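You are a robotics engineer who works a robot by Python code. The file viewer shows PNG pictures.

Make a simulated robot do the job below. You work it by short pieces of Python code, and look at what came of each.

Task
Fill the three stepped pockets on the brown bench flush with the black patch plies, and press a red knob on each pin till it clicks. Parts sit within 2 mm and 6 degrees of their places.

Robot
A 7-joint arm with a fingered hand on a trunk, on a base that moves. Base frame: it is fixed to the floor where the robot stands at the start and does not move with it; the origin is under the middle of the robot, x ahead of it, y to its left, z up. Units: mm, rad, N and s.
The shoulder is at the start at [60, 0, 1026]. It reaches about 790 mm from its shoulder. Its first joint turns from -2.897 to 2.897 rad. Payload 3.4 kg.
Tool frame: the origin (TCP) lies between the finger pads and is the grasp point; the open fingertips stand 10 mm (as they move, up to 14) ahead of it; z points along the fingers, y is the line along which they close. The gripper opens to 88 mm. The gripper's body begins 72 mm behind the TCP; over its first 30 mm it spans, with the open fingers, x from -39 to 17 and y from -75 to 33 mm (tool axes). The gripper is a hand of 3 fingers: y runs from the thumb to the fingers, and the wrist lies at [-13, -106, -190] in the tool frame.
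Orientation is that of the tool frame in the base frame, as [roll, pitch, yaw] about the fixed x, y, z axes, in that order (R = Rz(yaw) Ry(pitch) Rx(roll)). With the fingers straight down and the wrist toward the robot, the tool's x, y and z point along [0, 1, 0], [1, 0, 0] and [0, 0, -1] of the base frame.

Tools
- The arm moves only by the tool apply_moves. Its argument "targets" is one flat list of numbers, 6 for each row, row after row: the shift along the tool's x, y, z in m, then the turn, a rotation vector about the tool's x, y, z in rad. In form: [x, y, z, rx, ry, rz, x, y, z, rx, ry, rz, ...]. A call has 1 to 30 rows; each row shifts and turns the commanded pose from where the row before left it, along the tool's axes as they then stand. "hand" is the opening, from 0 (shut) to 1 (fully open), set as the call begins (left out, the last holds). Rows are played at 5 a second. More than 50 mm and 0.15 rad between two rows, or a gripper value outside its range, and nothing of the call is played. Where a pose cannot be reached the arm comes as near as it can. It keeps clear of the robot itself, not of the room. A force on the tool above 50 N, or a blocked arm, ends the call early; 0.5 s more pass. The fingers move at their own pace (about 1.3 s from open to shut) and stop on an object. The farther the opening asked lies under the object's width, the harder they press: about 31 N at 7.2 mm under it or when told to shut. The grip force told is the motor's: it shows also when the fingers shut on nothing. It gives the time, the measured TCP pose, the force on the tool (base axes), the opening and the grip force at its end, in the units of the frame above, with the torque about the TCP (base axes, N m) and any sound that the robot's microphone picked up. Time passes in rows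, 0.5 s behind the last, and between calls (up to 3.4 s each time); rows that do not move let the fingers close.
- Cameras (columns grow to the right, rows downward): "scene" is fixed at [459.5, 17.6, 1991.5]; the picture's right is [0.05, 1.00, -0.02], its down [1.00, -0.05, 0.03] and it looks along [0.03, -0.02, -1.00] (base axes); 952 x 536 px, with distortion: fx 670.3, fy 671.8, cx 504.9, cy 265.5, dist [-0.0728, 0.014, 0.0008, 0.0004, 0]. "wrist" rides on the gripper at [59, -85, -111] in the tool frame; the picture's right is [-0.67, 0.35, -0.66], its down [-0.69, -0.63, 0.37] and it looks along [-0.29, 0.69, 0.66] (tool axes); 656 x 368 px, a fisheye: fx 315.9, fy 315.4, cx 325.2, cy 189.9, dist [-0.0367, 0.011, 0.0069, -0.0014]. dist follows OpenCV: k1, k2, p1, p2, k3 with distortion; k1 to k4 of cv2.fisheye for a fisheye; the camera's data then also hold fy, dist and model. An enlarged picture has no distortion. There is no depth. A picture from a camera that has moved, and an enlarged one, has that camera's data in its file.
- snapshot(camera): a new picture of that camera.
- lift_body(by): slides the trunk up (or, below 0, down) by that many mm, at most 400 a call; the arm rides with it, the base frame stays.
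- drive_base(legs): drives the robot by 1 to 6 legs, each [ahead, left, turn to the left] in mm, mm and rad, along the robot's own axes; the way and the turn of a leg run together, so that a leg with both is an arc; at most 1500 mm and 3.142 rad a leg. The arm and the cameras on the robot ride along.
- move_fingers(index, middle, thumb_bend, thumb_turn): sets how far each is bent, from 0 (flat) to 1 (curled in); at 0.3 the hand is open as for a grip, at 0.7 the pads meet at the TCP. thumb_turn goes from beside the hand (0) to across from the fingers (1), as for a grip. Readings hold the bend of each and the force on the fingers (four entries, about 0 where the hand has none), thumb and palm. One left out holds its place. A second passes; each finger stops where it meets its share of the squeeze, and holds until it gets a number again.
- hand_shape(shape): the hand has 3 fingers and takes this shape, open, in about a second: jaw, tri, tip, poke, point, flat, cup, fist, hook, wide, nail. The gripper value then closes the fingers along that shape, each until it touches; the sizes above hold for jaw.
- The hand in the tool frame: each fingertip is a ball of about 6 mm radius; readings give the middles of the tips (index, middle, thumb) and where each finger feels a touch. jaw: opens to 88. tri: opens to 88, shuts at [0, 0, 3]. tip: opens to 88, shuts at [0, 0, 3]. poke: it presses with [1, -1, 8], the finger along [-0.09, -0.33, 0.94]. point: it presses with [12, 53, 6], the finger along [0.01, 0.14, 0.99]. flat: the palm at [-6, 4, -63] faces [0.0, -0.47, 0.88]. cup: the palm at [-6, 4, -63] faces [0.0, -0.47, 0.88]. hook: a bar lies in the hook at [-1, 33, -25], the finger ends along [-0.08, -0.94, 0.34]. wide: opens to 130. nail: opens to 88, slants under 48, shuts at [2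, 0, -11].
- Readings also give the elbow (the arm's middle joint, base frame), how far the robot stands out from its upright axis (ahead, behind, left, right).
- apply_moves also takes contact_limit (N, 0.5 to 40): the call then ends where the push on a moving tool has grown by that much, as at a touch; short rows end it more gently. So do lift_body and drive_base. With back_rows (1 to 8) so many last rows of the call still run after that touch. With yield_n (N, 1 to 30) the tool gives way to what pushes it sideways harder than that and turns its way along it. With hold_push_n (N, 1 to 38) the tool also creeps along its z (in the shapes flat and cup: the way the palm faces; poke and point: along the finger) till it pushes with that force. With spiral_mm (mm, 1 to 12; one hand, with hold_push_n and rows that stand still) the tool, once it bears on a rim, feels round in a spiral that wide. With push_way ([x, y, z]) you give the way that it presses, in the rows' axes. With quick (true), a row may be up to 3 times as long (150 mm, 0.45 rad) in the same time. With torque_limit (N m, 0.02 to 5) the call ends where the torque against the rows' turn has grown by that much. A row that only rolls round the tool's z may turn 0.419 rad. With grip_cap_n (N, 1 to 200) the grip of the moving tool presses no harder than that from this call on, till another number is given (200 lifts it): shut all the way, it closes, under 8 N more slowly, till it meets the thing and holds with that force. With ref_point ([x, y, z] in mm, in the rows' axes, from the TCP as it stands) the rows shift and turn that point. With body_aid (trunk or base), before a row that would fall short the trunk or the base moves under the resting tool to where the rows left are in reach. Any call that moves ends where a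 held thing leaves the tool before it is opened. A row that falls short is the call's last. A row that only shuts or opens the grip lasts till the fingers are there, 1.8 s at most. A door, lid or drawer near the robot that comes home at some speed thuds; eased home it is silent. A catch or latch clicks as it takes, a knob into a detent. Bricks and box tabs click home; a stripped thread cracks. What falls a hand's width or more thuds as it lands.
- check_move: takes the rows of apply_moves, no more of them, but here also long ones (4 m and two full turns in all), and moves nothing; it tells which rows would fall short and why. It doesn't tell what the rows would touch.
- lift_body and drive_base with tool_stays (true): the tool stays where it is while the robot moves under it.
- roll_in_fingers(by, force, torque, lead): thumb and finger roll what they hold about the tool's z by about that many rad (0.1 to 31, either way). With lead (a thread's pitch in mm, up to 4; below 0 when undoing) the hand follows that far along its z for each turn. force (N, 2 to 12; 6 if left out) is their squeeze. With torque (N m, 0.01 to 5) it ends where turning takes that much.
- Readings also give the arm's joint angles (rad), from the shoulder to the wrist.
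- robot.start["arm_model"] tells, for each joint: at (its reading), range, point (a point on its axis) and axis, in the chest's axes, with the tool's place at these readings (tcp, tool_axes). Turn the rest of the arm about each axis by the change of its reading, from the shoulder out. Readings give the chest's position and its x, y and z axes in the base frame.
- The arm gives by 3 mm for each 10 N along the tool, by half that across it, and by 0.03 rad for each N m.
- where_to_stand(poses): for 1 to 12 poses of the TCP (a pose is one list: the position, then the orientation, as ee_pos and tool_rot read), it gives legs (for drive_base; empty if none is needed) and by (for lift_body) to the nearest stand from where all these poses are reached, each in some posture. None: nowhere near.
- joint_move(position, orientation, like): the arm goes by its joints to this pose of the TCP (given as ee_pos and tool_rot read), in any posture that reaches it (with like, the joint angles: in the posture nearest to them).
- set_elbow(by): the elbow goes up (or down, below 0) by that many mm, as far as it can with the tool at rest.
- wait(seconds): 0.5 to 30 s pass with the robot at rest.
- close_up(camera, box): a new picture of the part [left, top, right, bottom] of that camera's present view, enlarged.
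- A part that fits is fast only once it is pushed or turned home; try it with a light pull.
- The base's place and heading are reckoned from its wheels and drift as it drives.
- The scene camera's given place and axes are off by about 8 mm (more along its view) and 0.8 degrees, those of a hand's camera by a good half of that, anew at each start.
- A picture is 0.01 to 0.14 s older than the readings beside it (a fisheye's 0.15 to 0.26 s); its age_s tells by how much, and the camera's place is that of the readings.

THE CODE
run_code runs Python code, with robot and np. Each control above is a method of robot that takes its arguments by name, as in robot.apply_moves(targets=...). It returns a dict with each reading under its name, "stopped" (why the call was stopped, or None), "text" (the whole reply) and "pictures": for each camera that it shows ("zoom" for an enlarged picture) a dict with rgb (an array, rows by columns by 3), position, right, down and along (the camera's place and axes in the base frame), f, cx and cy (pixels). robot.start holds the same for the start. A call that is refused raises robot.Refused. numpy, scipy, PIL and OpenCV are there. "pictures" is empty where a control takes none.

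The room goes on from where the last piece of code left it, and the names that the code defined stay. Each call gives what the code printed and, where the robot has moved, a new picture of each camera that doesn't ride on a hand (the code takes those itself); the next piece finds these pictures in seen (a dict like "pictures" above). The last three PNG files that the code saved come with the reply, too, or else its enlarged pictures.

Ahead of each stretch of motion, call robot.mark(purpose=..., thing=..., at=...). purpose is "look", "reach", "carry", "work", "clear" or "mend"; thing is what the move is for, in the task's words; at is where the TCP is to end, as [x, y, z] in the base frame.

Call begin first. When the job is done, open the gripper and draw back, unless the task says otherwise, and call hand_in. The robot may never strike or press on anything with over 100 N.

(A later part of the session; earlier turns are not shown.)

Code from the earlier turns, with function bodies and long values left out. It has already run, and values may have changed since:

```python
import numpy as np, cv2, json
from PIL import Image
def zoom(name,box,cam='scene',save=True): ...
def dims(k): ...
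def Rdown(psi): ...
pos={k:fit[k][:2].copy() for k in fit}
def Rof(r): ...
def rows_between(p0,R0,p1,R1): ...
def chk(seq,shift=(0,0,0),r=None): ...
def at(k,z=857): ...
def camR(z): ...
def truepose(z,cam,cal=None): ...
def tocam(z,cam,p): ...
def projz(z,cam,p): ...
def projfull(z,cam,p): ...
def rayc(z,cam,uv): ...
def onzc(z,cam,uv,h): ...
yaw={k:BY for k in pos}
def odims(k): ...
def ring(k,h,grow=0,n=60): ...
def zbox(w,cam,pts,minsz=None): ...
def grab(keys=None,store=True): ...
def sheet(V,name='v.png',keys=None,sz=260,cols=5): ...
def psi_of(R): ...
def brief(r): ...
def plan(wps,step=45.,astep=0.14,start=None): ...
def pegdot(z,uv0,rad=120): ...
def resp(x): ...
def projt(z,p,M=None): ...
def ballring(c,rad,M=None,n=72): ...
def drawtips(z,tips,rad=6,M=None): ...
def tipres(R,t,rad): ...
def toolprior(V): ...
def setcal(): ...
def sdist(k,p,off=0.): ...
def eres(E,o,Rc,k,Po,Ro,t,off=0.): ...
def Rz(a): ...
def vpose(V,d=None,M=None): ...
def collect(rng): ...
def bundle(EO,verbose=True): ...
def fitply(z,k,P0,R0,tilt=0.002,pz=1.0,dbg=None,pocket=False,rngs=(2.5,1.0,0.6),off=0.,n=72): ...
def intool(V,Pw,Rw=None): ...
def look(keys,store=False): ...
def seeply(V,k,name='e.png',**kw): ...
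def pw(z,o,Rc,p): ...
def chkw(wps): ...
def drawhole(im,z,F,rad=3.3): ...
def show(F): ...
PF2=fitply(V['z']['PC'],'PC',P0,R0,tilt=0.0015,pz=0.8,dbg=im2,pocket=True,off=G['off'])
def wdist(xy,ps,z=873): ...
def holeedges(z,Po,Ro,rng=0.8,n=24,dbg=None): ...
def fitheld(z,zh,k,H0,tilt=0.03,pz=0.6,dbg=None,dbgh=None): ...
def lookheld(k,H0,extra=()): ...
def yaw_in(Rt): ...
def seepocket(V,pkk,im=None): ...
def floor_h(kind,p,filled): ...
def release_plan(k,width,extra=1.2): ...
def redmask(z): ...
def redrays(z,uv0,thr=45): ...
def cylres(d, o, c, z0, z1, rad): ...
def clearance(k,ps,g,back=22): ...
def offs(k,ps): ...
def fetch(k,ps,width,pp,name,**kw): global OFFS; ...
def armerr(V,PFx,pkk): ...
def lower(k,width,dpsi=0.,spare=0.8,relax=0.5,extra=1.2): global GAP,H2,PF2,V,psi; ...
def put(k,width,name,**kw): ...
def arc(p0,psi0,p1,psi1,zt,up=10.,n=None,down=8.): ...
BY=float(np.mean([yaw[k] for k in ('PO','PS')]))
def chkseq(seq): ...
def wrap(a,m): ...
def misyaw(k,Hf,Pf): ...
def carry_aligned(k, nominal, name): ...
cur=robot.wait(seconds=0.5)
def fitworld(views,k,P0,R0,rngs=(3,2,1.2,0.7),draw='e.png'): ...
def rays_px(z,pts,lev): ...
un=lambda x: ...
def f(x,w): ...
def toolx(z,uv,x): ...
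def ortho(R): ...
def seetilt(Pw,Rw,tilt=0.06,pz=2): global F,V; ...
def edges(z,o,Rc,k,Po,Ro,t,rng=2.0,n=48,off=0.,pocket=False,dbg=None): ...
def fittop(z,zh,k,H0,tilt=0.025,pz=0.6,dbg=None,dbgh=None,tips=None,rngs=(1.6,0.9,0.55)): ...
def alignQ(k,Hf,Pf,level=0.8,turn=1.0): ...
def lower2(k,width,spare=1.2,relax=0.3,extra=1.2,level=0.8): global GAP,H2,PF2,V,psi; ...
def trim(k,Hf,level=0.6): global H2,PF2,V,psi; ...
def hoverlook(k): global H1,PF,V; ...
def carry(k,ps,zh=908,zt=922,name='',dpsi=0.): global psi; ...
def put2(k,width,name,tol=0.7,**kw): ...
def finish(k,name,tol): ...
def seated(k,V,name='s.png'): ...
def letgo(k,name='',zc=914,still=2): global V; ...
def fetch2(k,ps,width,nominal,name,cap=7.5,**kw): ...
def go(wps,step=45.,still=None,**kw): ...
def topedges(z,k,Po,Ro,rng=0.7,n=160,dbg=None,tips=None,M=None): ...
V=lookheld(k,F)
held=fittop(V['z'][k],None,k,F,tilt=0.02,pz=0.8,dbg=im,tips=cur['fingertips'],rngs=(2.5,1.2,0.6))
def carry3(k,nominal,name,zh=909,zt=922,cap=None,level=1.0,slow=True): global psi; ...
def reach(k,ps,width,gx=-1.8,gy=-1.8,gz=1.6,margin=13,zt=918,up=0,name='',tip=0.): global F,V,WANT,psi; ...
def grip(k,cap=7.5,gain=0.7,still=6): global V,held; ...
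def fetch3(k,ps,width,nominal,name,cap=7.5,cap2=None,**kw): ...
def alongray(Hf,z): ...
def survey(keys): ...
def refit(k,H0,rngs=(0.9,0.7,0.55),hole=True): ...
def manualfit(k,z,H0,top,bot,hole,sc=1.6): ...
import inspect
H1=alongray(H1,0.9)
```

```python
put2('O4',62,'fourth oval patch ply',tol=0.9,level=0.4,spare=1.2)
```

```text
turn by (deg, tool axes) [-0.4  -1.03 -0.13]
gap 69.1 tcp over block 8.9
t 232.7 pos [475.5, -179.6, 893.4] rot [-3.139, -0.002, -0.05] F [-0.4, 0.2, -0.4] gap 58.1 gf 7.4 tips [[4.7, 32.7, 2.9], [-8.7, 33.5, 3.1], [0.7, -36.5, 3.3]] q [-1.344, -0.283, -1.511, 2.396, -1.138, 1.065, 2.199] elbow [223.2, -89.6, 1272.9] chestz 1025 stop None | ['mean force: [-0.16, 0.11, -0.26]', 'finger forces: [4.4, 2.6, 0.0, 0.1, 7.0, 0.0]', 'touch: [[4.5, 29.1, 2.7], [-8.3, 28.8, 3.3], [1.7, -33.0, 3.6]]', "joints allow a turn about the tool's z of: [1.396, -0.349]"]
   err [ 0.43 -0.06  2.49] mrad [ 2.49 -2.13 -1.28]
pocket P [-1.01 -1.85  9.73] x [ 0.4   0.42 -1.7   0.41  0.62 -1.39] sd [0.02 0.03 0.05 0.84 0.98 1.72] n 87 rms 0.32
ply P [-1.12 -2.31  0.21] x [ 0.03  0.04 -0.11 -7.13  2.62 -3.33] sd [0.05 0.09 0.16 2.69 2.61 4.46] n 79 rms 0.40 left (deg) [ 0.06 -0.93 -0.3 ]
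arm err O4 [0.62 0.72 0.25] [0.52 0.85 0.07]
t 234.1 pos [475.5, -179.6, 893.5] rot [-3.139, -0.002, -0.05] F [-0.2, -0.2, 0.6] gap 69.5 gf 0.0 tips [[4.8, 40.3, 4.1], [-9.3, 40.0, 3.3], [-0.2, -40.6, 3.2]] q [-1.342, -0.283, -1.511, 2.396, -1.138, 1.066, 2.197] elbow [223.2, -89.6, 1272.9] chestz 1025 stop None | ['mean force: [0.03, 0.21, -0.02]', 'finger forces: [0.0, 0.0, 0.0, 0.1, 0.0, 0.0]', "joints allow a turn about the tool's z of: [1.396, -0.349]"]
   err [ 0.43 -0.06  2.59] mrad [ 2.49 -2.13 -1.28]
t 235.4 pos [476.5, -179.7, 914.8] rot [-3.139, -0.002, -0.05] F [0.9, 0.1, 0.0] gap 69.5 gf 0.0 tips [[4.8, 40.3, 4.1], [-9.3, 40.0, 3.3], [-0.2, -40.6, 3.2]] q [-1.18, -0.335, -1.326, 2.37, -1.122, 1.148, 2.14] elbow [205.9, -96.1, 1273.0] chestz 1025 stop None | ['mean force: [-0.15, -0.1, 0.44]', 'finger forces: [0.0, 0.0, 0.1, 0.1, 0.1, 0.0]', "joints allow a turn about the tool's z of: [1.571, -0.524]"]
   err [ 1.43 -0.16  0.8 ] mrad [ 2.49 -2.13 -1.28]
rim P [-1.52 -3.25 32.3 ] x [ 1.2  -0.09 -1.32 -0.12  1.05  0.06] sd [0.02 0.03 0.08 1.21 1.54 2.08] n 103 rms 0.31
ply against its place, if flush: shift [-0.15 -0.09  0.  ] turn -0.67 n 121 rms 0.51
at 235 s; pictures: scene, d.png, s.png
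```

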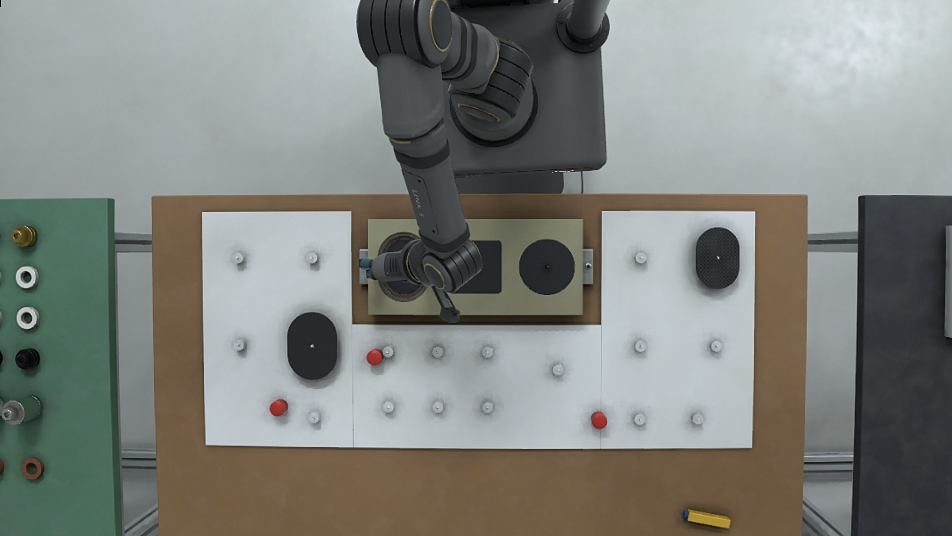

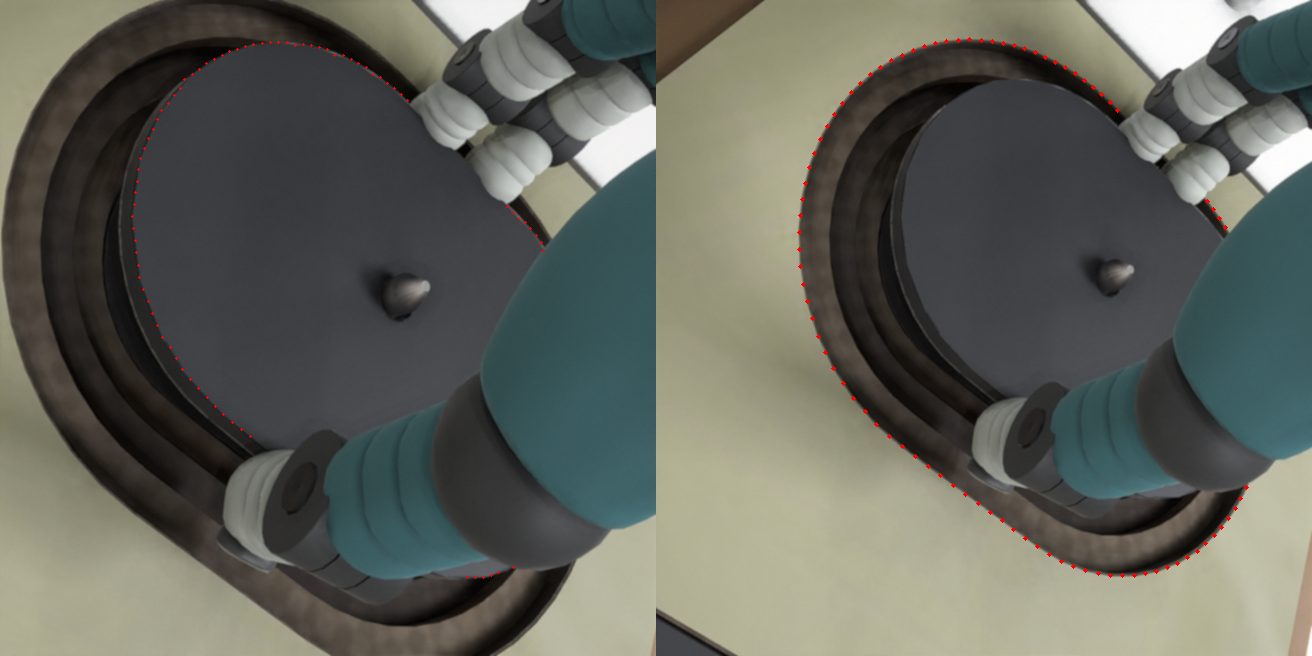

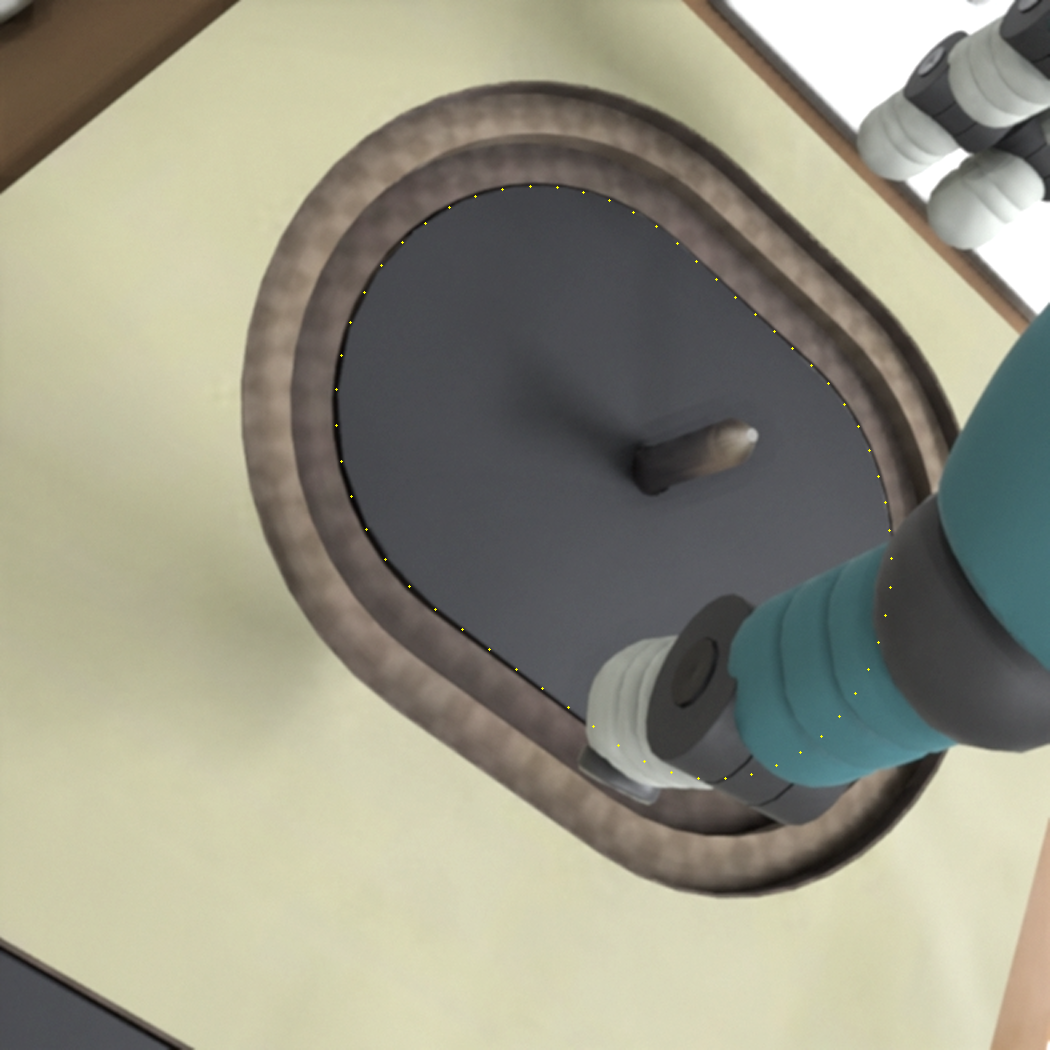

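```python
print(wdist(pos['O5'],BY,871), pos['O5'], yaw['O5'], dims('O5'))
reach('O5',BY,74,gz=1.3,name='fifth oval patch ply',zt=922)
```

```text
547.1216928211095 [487.25 353.86] -0.052649729271249834 (52, 37, 37)
t 240.0 pos [489.4, 352.1, 874.1] rot [-3.141, -0.002, -0.05] F [-0.2, -0.7, -0.5] gap 88.3 gf 0.1 tips [[4.7, 49.3, 1.6], [-9.0, 49.0, 2.7], [-0.3, -49.2, 1.2]] q [-1.311, 1.089, -0.614, 0.885, 0.155, 1.803, 2.459] elbow [287.7, 218.9, 1120.2] chestz 1024 stop None | ['mean force: [0.07, -0.24, -0.23]', 'finger forces: [0.1, 0.0, 0.1, 0.0, 0.1, 0.1]', "joints allow a turn about the tool's z of: [0.524, -2.443]"]
   err [ 1.14 -0.07  1.04] mrad [ 0.49 -2.03  1.45]
sil [-1.69 -0.87  2.05] top P [-1.54 -1.03  1.92] x [ 0.15 -0.16 -0.13  0.4   0.47  0.22] sd [0.03 0.04 0.08 1.27 1.46 2.72] n 115 rms 0.38
pose z 2.9 fused [-1.78 -0.72  2.37] to correct [0.02 1.08 1.07] yaw 0.24
at 240 s; pictures: scene, e.png
```

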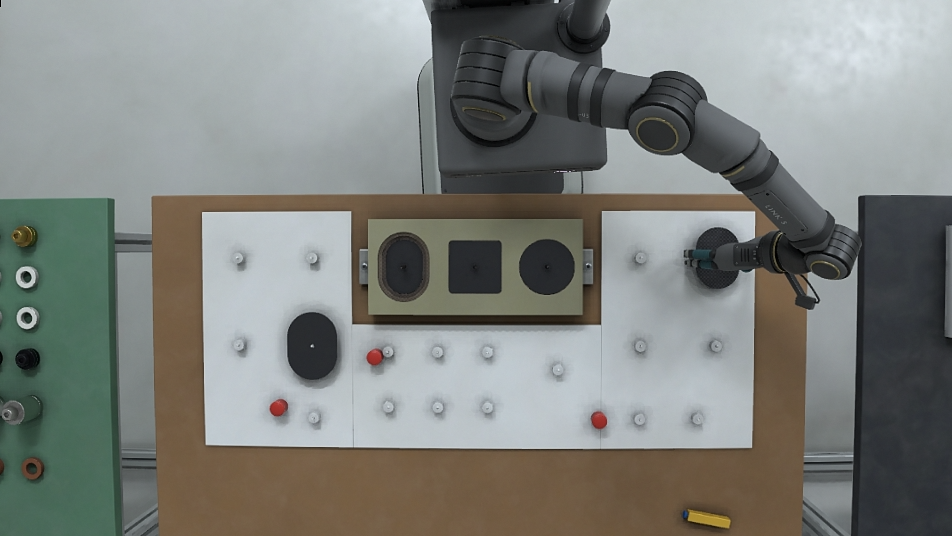

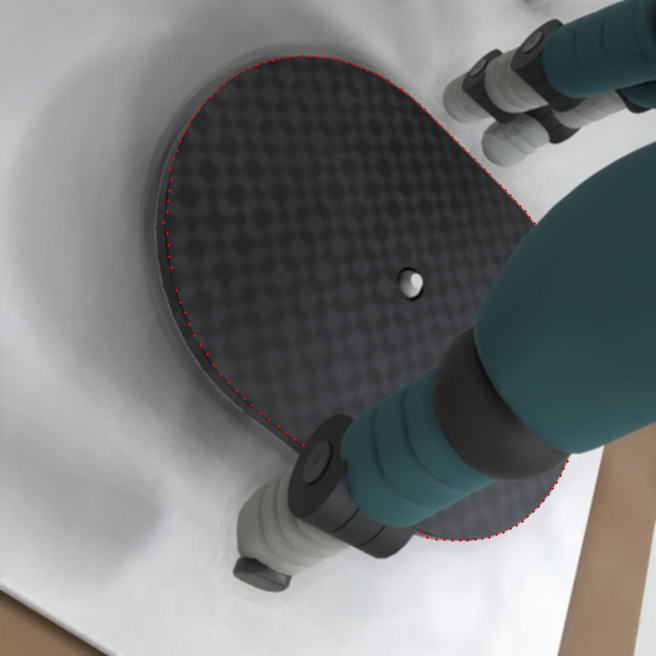

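```python
grip('O5',cap=7.5)
assert cur['gripper_force']>5 and 61<cur['finger_gap']<77
assert held['P'][2]<2.6
carry3('O5',BY,'fifth oval patch ply',zt=924)
```

```text
t 242.9 pos [488.2, 351.6, 875.0] rot [-3.141, -0.002, -0.05] F [0.0, 1.5, 1.1] gap 70.0 gf 7.6 tips [[4.9, 39.5, 3.7], [-9.3, 41.5, 3.3], [1.0, -41.9, 2.1]] q [-1.316, 1.082, -0.616, 0.901, 0.154, 1.798, 2.459] elbow [284.6, 216.7, 1124.3] chestz 1024 stop None | ['mean force: [0.19, 0.74, -0.07]', 'finger forces: [4.1, 2.1, 0.0, 0.1, 7.4, 0.0]', 'touch: [[4.7, 35.9, 3.2], [-8.2, 35.4, 2.0], [0.2, -37.8, 1.4]]', "joints allow a turn about the tool's z of: [0.524, -2.443]"]
   err [-0.06 -0.57  2.69] mrad [ 0.49 -2.03  1.45]
held P [-0.39 -1.11  1.95] x [ 0.09 -0.13 -0.   -2.22  1.21 -3.29] sd [0.03 0.07 0.13 2.16 2.63 4.58] n 95 rms 0.41
in hand [-0.9   0.46 -0.4 ]
t 248.1 pos [472.6, -177.4, 909.7] rot [-3.139, 0.0, -0.041] F [0.5, 0.1, -0.5] gap 69.9 gf 7.8 tips [[4.9, 39.5, 3.7], [-9.3, 41.5, 3.3], [0.2, -41.7, 2.0]] q [-1.204, -0.38, -1.335, 2.389, -1.161, 1.178, 2.164] elbow [204.7, -106.8, 1268.9] chestz 1023 stop None | ['mean force: [0.05, -0.06, -0.51]', 'finger forces: [4.3, 2.5, 0.0, 0.0, 6.9, 0.0]', 'touch: [[6.2, 37.2, 2.9], [-9.8, 36.8, 2.5], [0.1, -36.7, 1.8]]', "joints allow a turn about the tool's z of: [1.571, -0.524]"]
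   err [-1.82 -0.01  0.7 ] mrad [ 2.59 -0.11  3.42]
ply P [-0.02 -0.99  1.48] x [-0.   -0.06 -0.05  1.82 -2.9   0.97] sd [0.03 0.05 0.1  1.83 1.99 3.39] n 95 rms 0.47 nh 13
pocket P [ 1.48 -0.85 28.73] x [ 0.04  0.01 -0.49 -0.07 -0.06 -2.03] sd [0.02 0.03 0.1  1.35 1.21 1.93] n 63 rms 0.36
pin - hole (base) [  1.44  -0.16 -27.25] turn needed [-1.24  0.53  1.04]
at 248 s; pictures: scene, g.png, e.png
```

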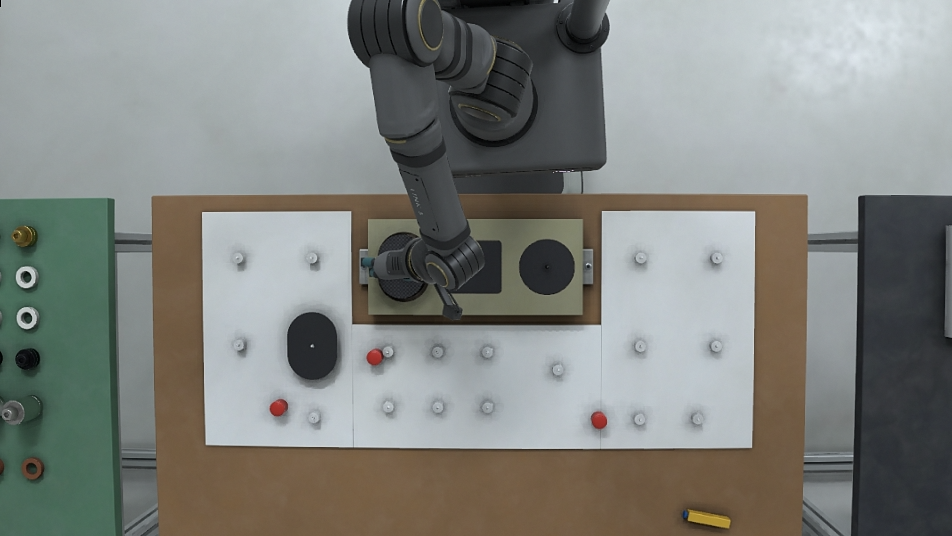

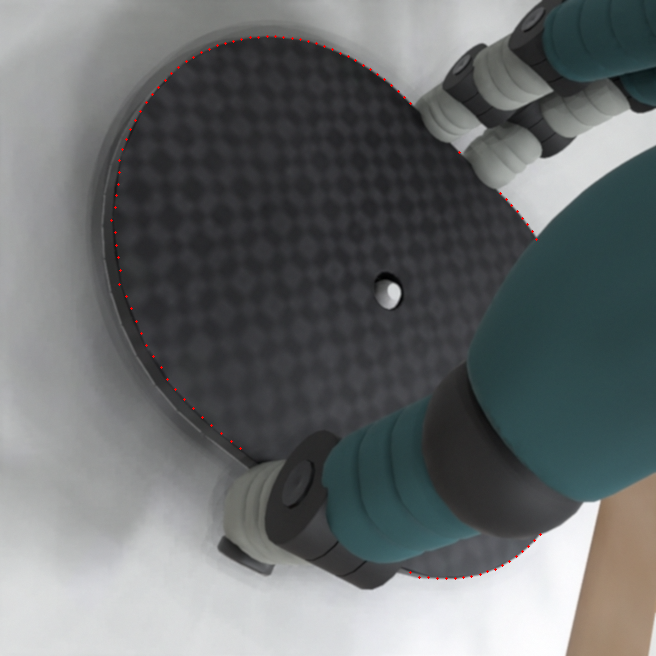

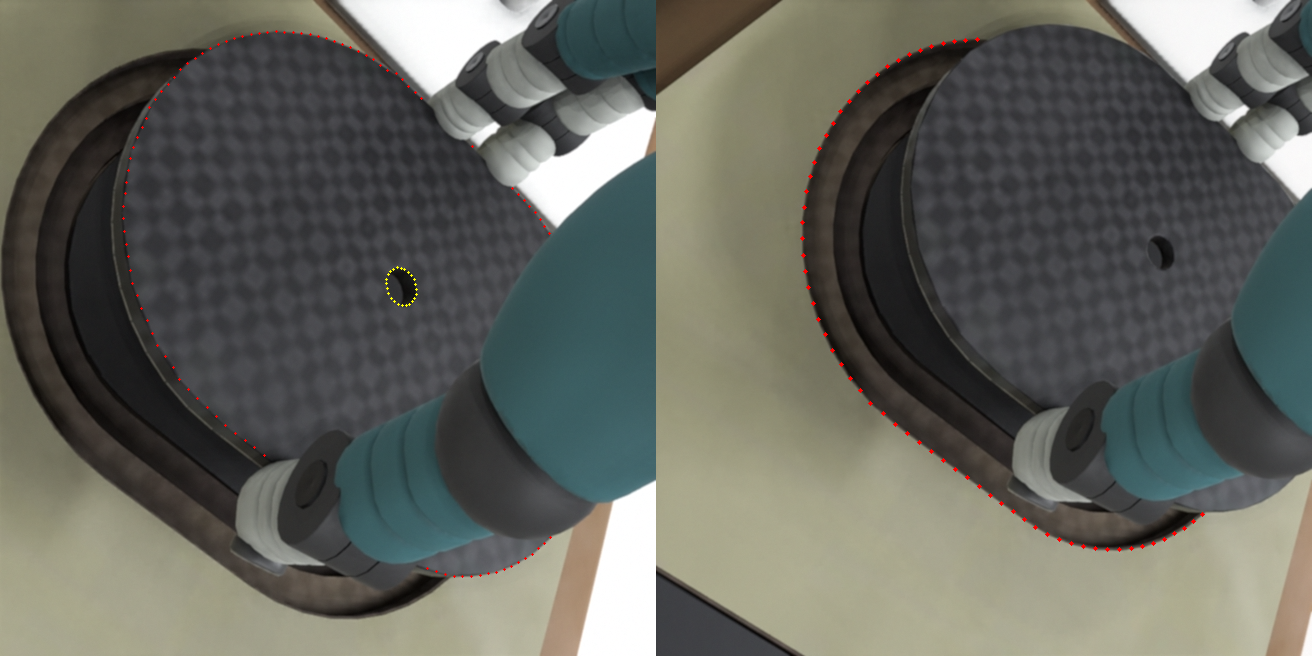

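```python
put2('O5',74,'fifth oval patch ply',tol=0.9,level=0.5,spare=1.0)
```

```text
turn by (deg, tool axes) [-1.24  0.53  1.04]
gap 78.4 tcp over block 9.8
t 249.8 pos [476.1, -177.3, 892.9] rot [3.135, -0.008, -0.057] F [-0.2, -0.1, -0.3] gap 69.9 gf 7.5 tips [[4.9, 39.5, 3.7], [-9.3, 41.5, 3.3], [1.2, -41.3, 2.3]] q [-1.354, -0.316, -1.504, 2.402, -1.169, 1.101, 2.234] elbow [221.9, -95.2, 1276.2] chestz 1024 stop None | ['mean force: [-0.17, 0.07, -0.35]', 'finger forces: [4.3, 2.6, 0.0, 0.0, 7.1, 0.0]', 'touch: [[4.7, 36.7, 2.8], [-8.6, 37.5, 2.3], [0.1, -37.0, 1.8]]', "joints allow a turn about the tool's z of: [1.396, -0.349]"]
   err [0.79 0.17 1.2 ] mrad [ 3.99 -3.49  5.64]
pocket P [-0.85 -0.83 10.18] x [ 0.44  0.32 -1.21  0.1   1.44 -2.09] sd [0.02 0.03 0.06 1.07 1.02 1.82] n 71 rms 0.25
ply P [-0.25 -1.14  1.11] x [-0.23 -0.15 -0.38  3.97  1.07 11.43] sd [0.03 0.06 0.11 2.06 2.15 3.79] n 93 rms 0.59 left (deg) [-0.97 -0.01  0.72]
arm err O5 [-1.2  -0.21  0.98] [ 0.11 -0.1  -0.26]
t 251.0 pos [476.3, -177.4, 893.1] rot [3.135, -0.008, -0.057] F [1.2, 0.0, 0.7] gap 77.3 gf 0.1 tips [[5.4, 44.7, 3.2], [-9.7, 45.0, 3.5], [-0.4, -46.2, 1.9]] q [-1.353, -0.316, -1.503, 2.4, -1.169, 1.103, 2.234] elbow [222.3, -99.2, 1272.5] chestz 1024 stop None | ['mean force: [-0.3, -0.1, -0.15]', 'finger forces: [0.1, 0.0, 0.0, 0.0, 0.0, 0.0]', "joints allow a turn about the tool's z of: [1.396, -0.349]"]
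   err [0.99 0.07 1.4 ] mrad [ 3.99 -3.49  5.64]
t 252.3 pos [475.6, -177.8, 914.5] rot [3.142, -0.001, -0.054] F [-0.6, -0.6, -0.5] gap 77.3 gf 0.0 tips [[5.4, 44.7, 3.2], [-9.7, 45.0, 3.5], [-0.4, -46.2, 1.9]] q [-1.206, -0.365, -1.333, 2.37, -1.136, 1.183, 2.159] elbow [208.8, -103.7, 1268.1] chestz 1024 stop None | ['mean force: [-0.17, -0.03, 0.25]', 'finger forces: [0.0, 0.0, 0.0, 0.0, 0.0, 0.1]', "joints allow a turn about the tool's z of: [1.396, -0.524]"]
   err [ 0.29 -0.33  0.5 ] mrad [ 0.35 -1.02  8.61]
rim P [-0.98 -0.84 32.78] x [ 0.5   0.2  -0.74  0.6   0.73  0.06] sd [0.02 0.04 0.09 1.37 1.67 2.51] n 98 rms 0.28
ply against its place, if flush: shift [ 0.18 -0.64  0.01] turn 0.36 n 116 rms 0.74
at 252 s; pictures: scene, d.png, s.png
```

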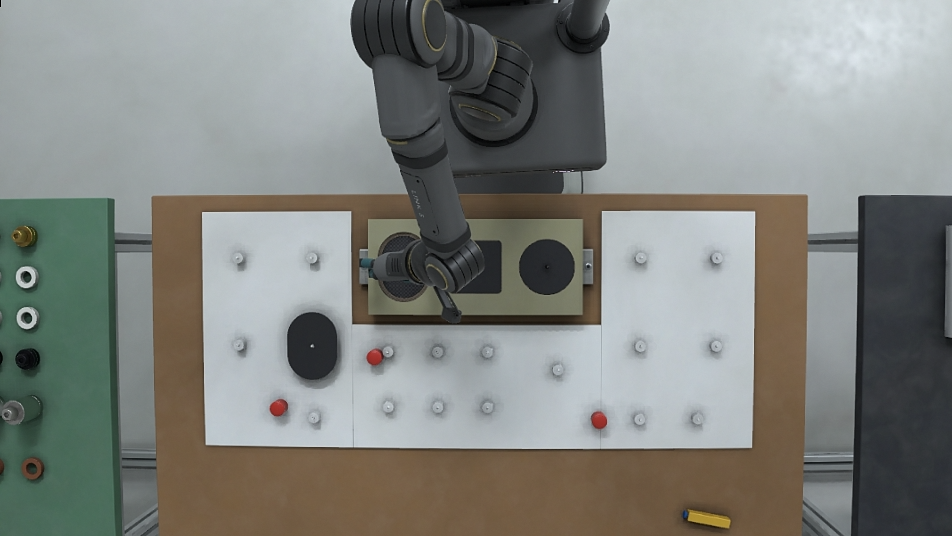

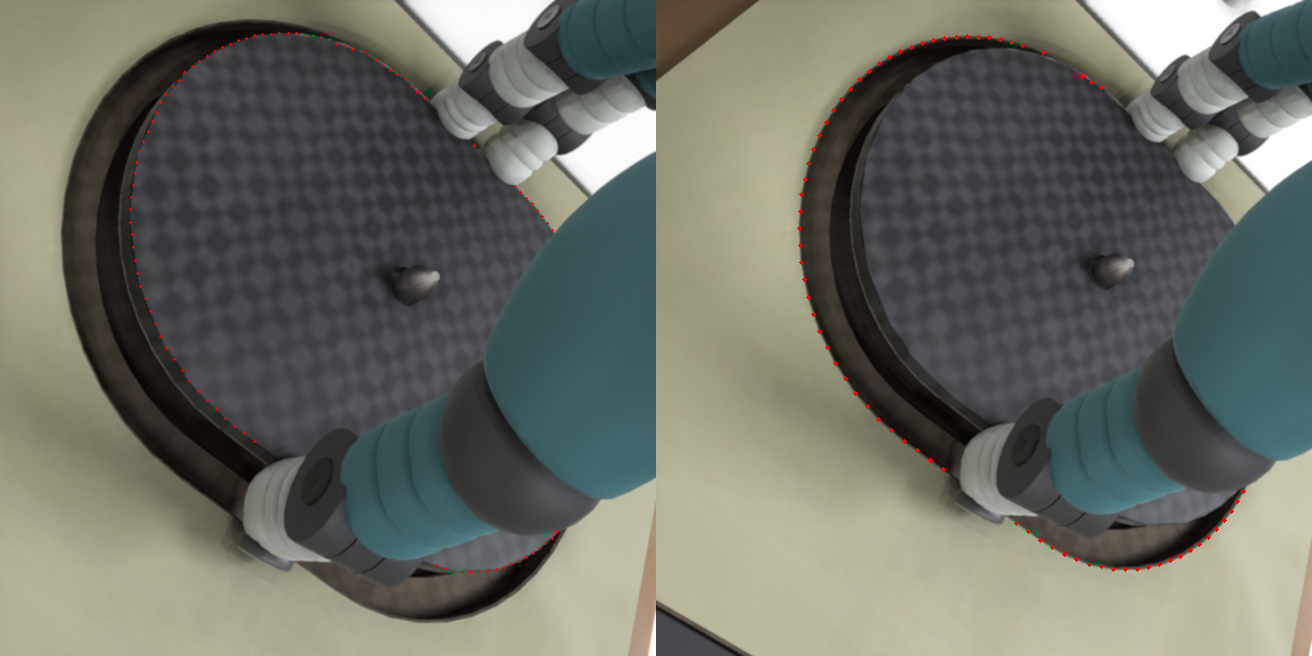

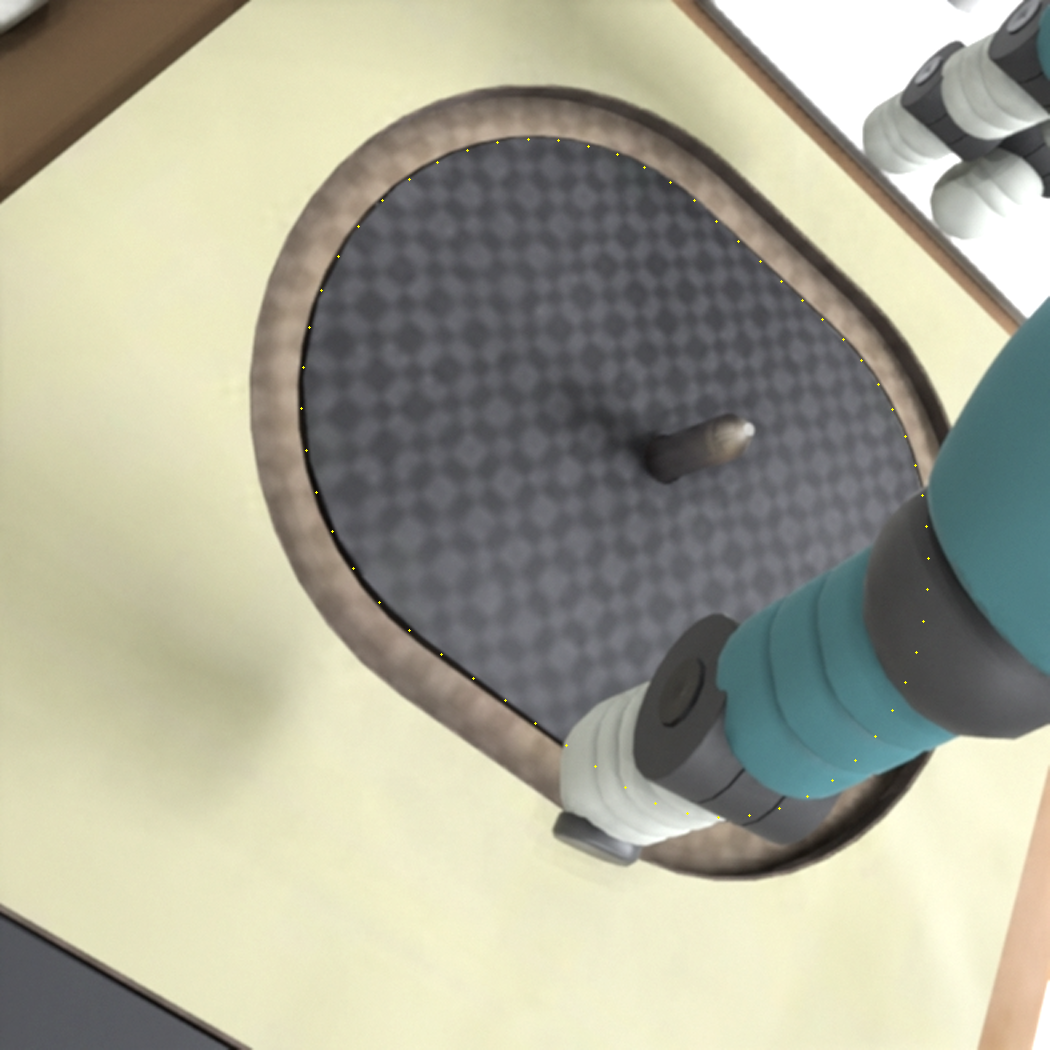

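```python
reach('O6',BY,86,gz=-0.1,gy=-2.3,tip=-0.019,margin=12,name='largest oval patch ply',zt=920)
```

```text
t 255.1 pos [602.1, -347.1, 872.1] rot [3.125, -0.003, -0.052] F [1.2, -0.2, 0.5] gap 96.8 gf 0.0 tips [[4.3, 50.9, 2.4], [-10.4, 55.4, 0.9], [0.4, -54.9, -1.3]] q [-1.932, -0.881, -2.169, 1.581, -1.504, 1.222, 1.876] elbow [309.1, -200.7, 1176.2] chestz 1024 stop None | ['mean force: [0.16, -0.16, -0.19]', 'finger forces: [0.0, 0.1, 0.0, 0.0, 0.0, 0.0]', "joints allow a turn about the tool's z of: [1.222, -2.793]"]
   err [-0.11 -1.14  0.64] mrad [ 2.25 -3.12 -0.54]
sil [-1.97 -3.34 -0.8 ] top P [-2.01 -3.22 -0.74] x [-0.04  0.12  0.06  1.95  0.69 -6.15] sd [0.03 0.04 0.07 1.14 1.33 2.91] n 118 rms 0.39
pose z 0.0 fused [-2.17 -3.01 -0.44] to correct [-0.37 -0.71 -0.34] yaw 0.39
at 255 s; pictures: scene, e.png
```

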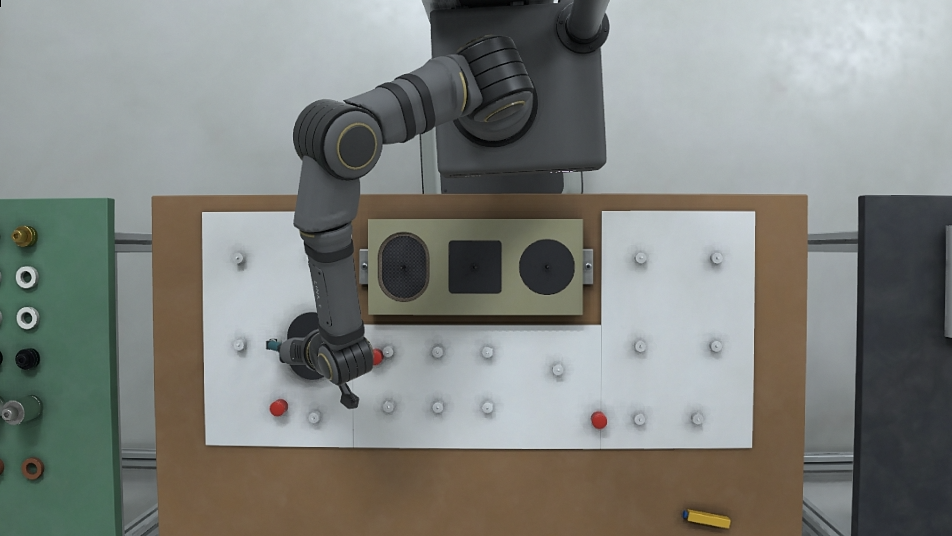

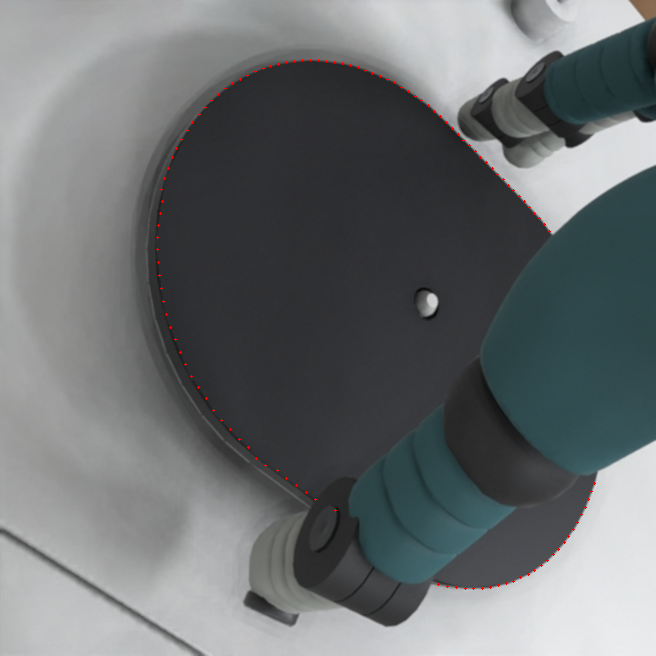

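```python
grip('O6',cap=7.5)
```

```text
t 257.1 pos [602.8, -348.7, 872.9] rot [3.123, -0.003, -0.052] F [1.0, -2.5, 3.0] gap 82.8 gf 7.5 tips [[5.3, 43.4, 4.4], [-9.7, 41.4, 2.6], [0.4, -51.9, 1.3]] q [-1.93, -0.88, -2.168, 1.58, -1.503, 1.222, 1.873] elbow [308.1, -200.8, 1173.9] chestz 1024 stop None | ['mean force: [-0.03, -0.7, 0.94]', 'finger forces: [7.8, 3.8, 0.1, 0.0, 9.2, 0.1]', 'touch: [[4.8, 38.3, 3.1], [-9.6, 38.1, 3.2], [0.2, -48.4, 0.5]]', "joints allow a turn about the tool's z of: [1.222, -2.793]"]
   err [ 0.59 -2.74  1.44] mrad [ 0.25 -3.02 -0.55]
held P [-1.88 -5.44  0.59] x [ 0.14 -0.16  0.14 -7.32  4.89 -5.09] sd [0.02 0.04 0.09 1.6  1.61 3.01] n 110 rms 0.23
at 257 s; pictures: scene, g.png
```

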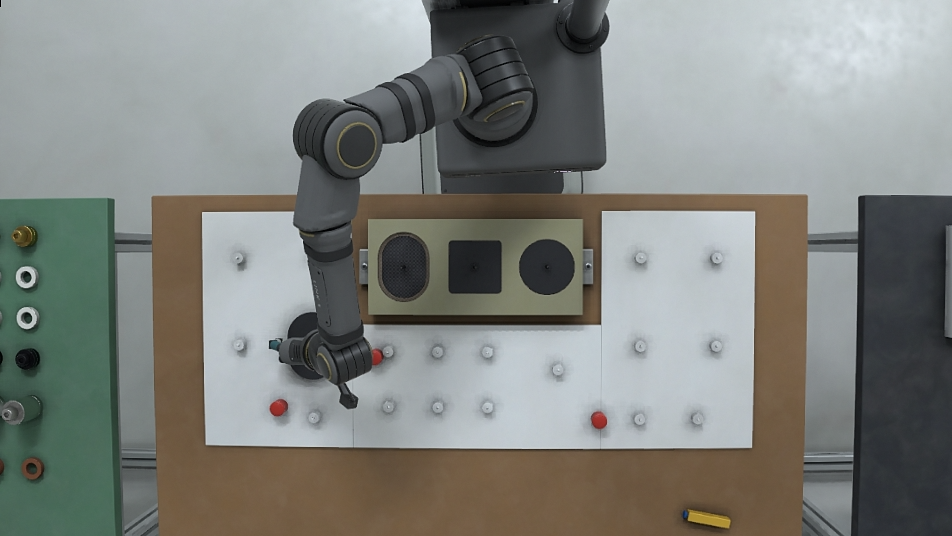

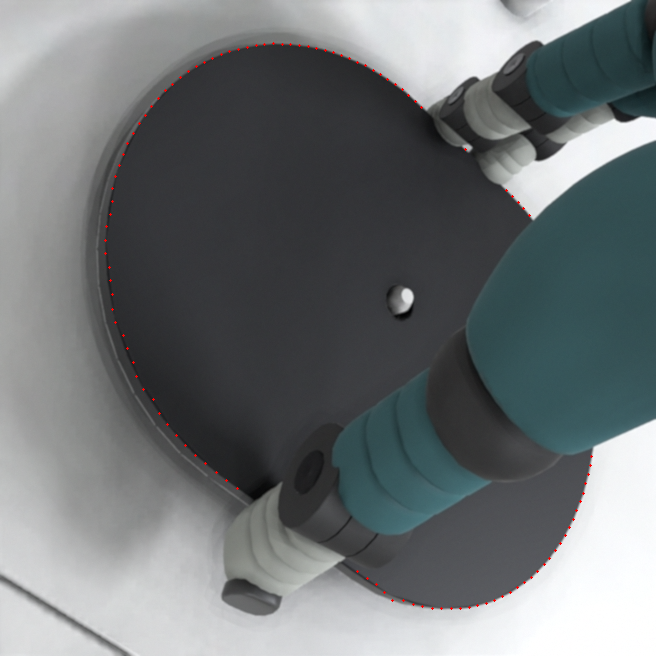

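```python
carry3('O6',BY,'largest oval patch ply',zt=920,cap=9)
```

```text
in hand [-0.63  0.85  0.14]
t 258.6 pos [600.3, -343.6, 892.9] rot [3.126, -0.001, -0.051] F [0.6, 0.0, 0.0] gap 64.7 gf 9.0 tips [[5.4, 30.1, 4.0], [-10.3, 32.6, 3.2], [-0.6, -29.4, 5.5]] q [-1.904, -0.838, -2.131, 1.592, -1.466, 1.244, 1.841] elbow [298.0, -196.9, 1186.7] chestz 1024 stop stopped in row 6: the held thing left the tool; the commanded pose is now the measured one | ['finger forces: [0.1, 0.1, 0.0, 0.0, 0.1, 0.0]', "joints allow a turn about the tool's z of: [1.222, -2.793]", 'stopped in row 6: the held thing left the tool; the commanded pose is now the measured one']
   err [ 124.63 -161.8   -16.2 ] mrad [ 3.35 -1.18  2.89]
Traceback (most recent call last):
  File "code100", line 1, in <module>
    carry3('O6',BY,'largest oval patch ply',zt=920,cap=9)
    ~~~~~~^^^^^^^^^^^^^^^^^^^^^^^^^^^^^^^^^^^^^^^^^^^^^^^
  File "code78", line 18, in carry3
    if r['stopped']: raise RuntimeError(r['stopped'])
                     ^^^^^^^^^^^^^^^^^^^^^^^^^^^^^^^^
RuntimeError: stopped in row 6: the held thing left the tool; the commanded pose is now the measured one
at 259 s; pictures: scene
```

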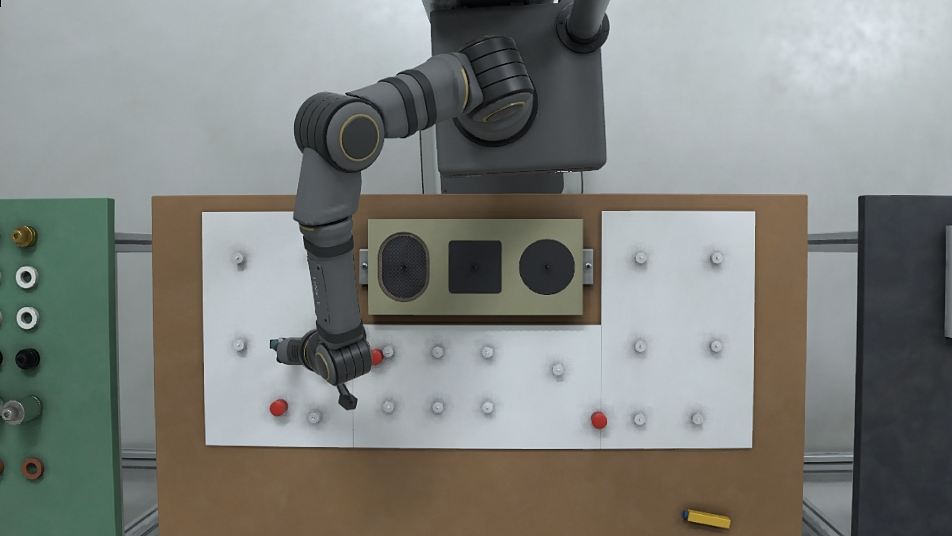

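```python
print(cur['text'])
cmd=[np.array(cur['ee_pos']),Rof(cur)]
s=robot.snapshot(camera='wrist');print(s['text'])
Image.fromarray(cv2.resize(s['pictures']['wrist']['rgb'],None,fx=2,fy=2,interpolation=cv2.INTER_CUBIC)).save('w.png')
z=zoom('a',[220,290,420,420])
s=robot.snapshot(camera='scene')
Image.fromarray(cv2.resize(s['pictures']['scene']['rgb'],None,fx=1.6,fy=1.6,interpolation=cv2.INTER_CUBIC)).save('sc.png')
```

```text
time: 258.6
ee_pos: [600.3, -343.6, 892.9]
tool_rot: [3.126, -0.001, -0.051]
force: [0.6, 0.0, 0.0]
moment: [0.0, 0.02, 0.01]
finger_gap: 64.7
gripper_force: 9.0
shape: wide
bend: [0.47, 0.47, 0.37, 0.99]
finger forces: [0.1, 0.1, 0.0, 0.0, 0.1, 0.0]
fingertips: [[5.4, 30.1, 4.0], [-10.3, 32.6, 3.2], [-0.6, -29.4, 5.5]]
joint angles: [-1.904, -0.838, -2.131, 1.592, -1.466, 1.244, 1.841]
elbow: [298.0, -196.9, 1186.7]
joints allow a turn about the tool's z of: [1.222, -2.793]
trunk travel left (down, up): [-498.0, 92.0]
robot x, y, heading: [145.5, -15.5, 0.002]
stands out: [537.0, 269.0, 249.0, 390.0]
chest position: [145.8, -12.3, 1024.3]
chest axes: [[1.0, 0.0003, 0.0], [-0.0003, 1.0, 0.0003], [0.0, -0.0003, 1.0]]
stopped in row 6: the held thing left the tool; the commanded pose is now the measured one
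taken
at 260 s; pictures: w.png, a.png, sc.png
```

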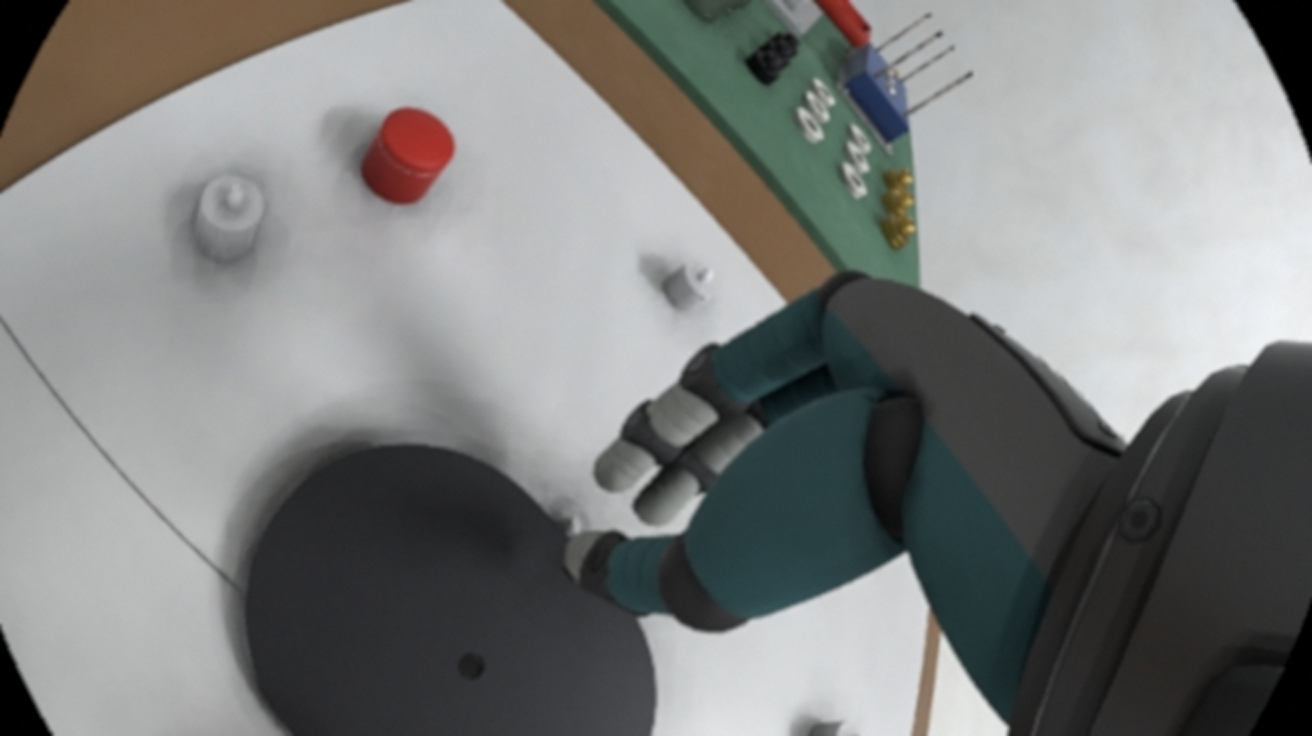

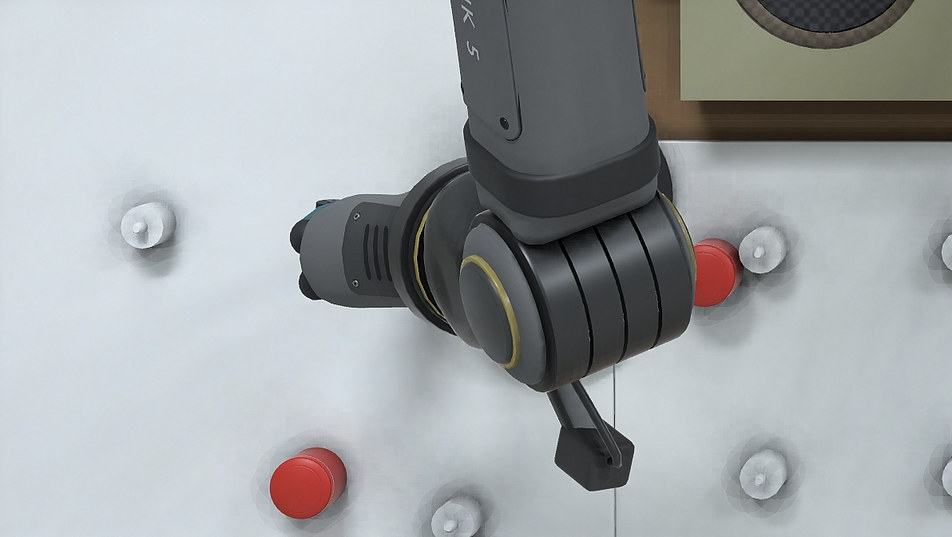

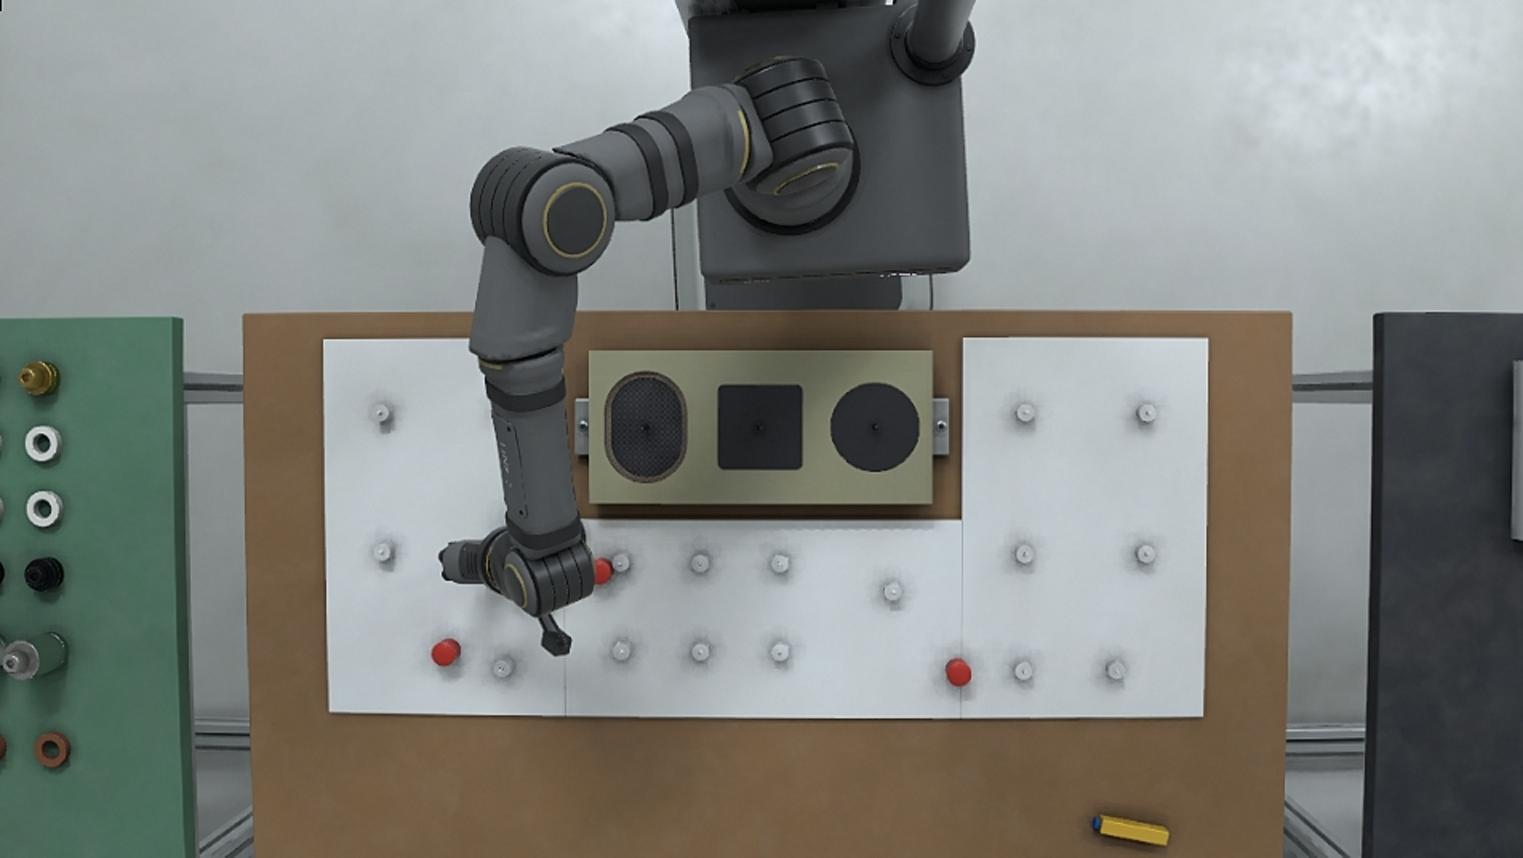

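```python
Vg=V
V=look([],False)
w=V['full'];print(w['rgb'].shape)
za=robot.close_up(camera='wrist',box=[100,180,360,368])['pictures']['zoom'];print(za['rgb'].shape,za['f'],za['cx'],za['cy'])
zb_=robot.close_up(camera='wrist',box=[240,220,330,310])['pictures']['zoom']
Image.fromarray(np.clip(za['rgb']*1.5,0,255).astype(np.uint8)).resize((za['rgb'].shape[1]*2,za['rgb'].shape[0]*2),Image.BICUBIC).save('a.png')
Image.fromarray(np.clip(zb_['rgb']*1.5,0,255).astype(np.uint8)).save('b.png')
```

```text
(368, 656, 3)
(656, 656, 3) 559.6 585.3 106.9
at 260 s; pictures: a.png, b.png
```

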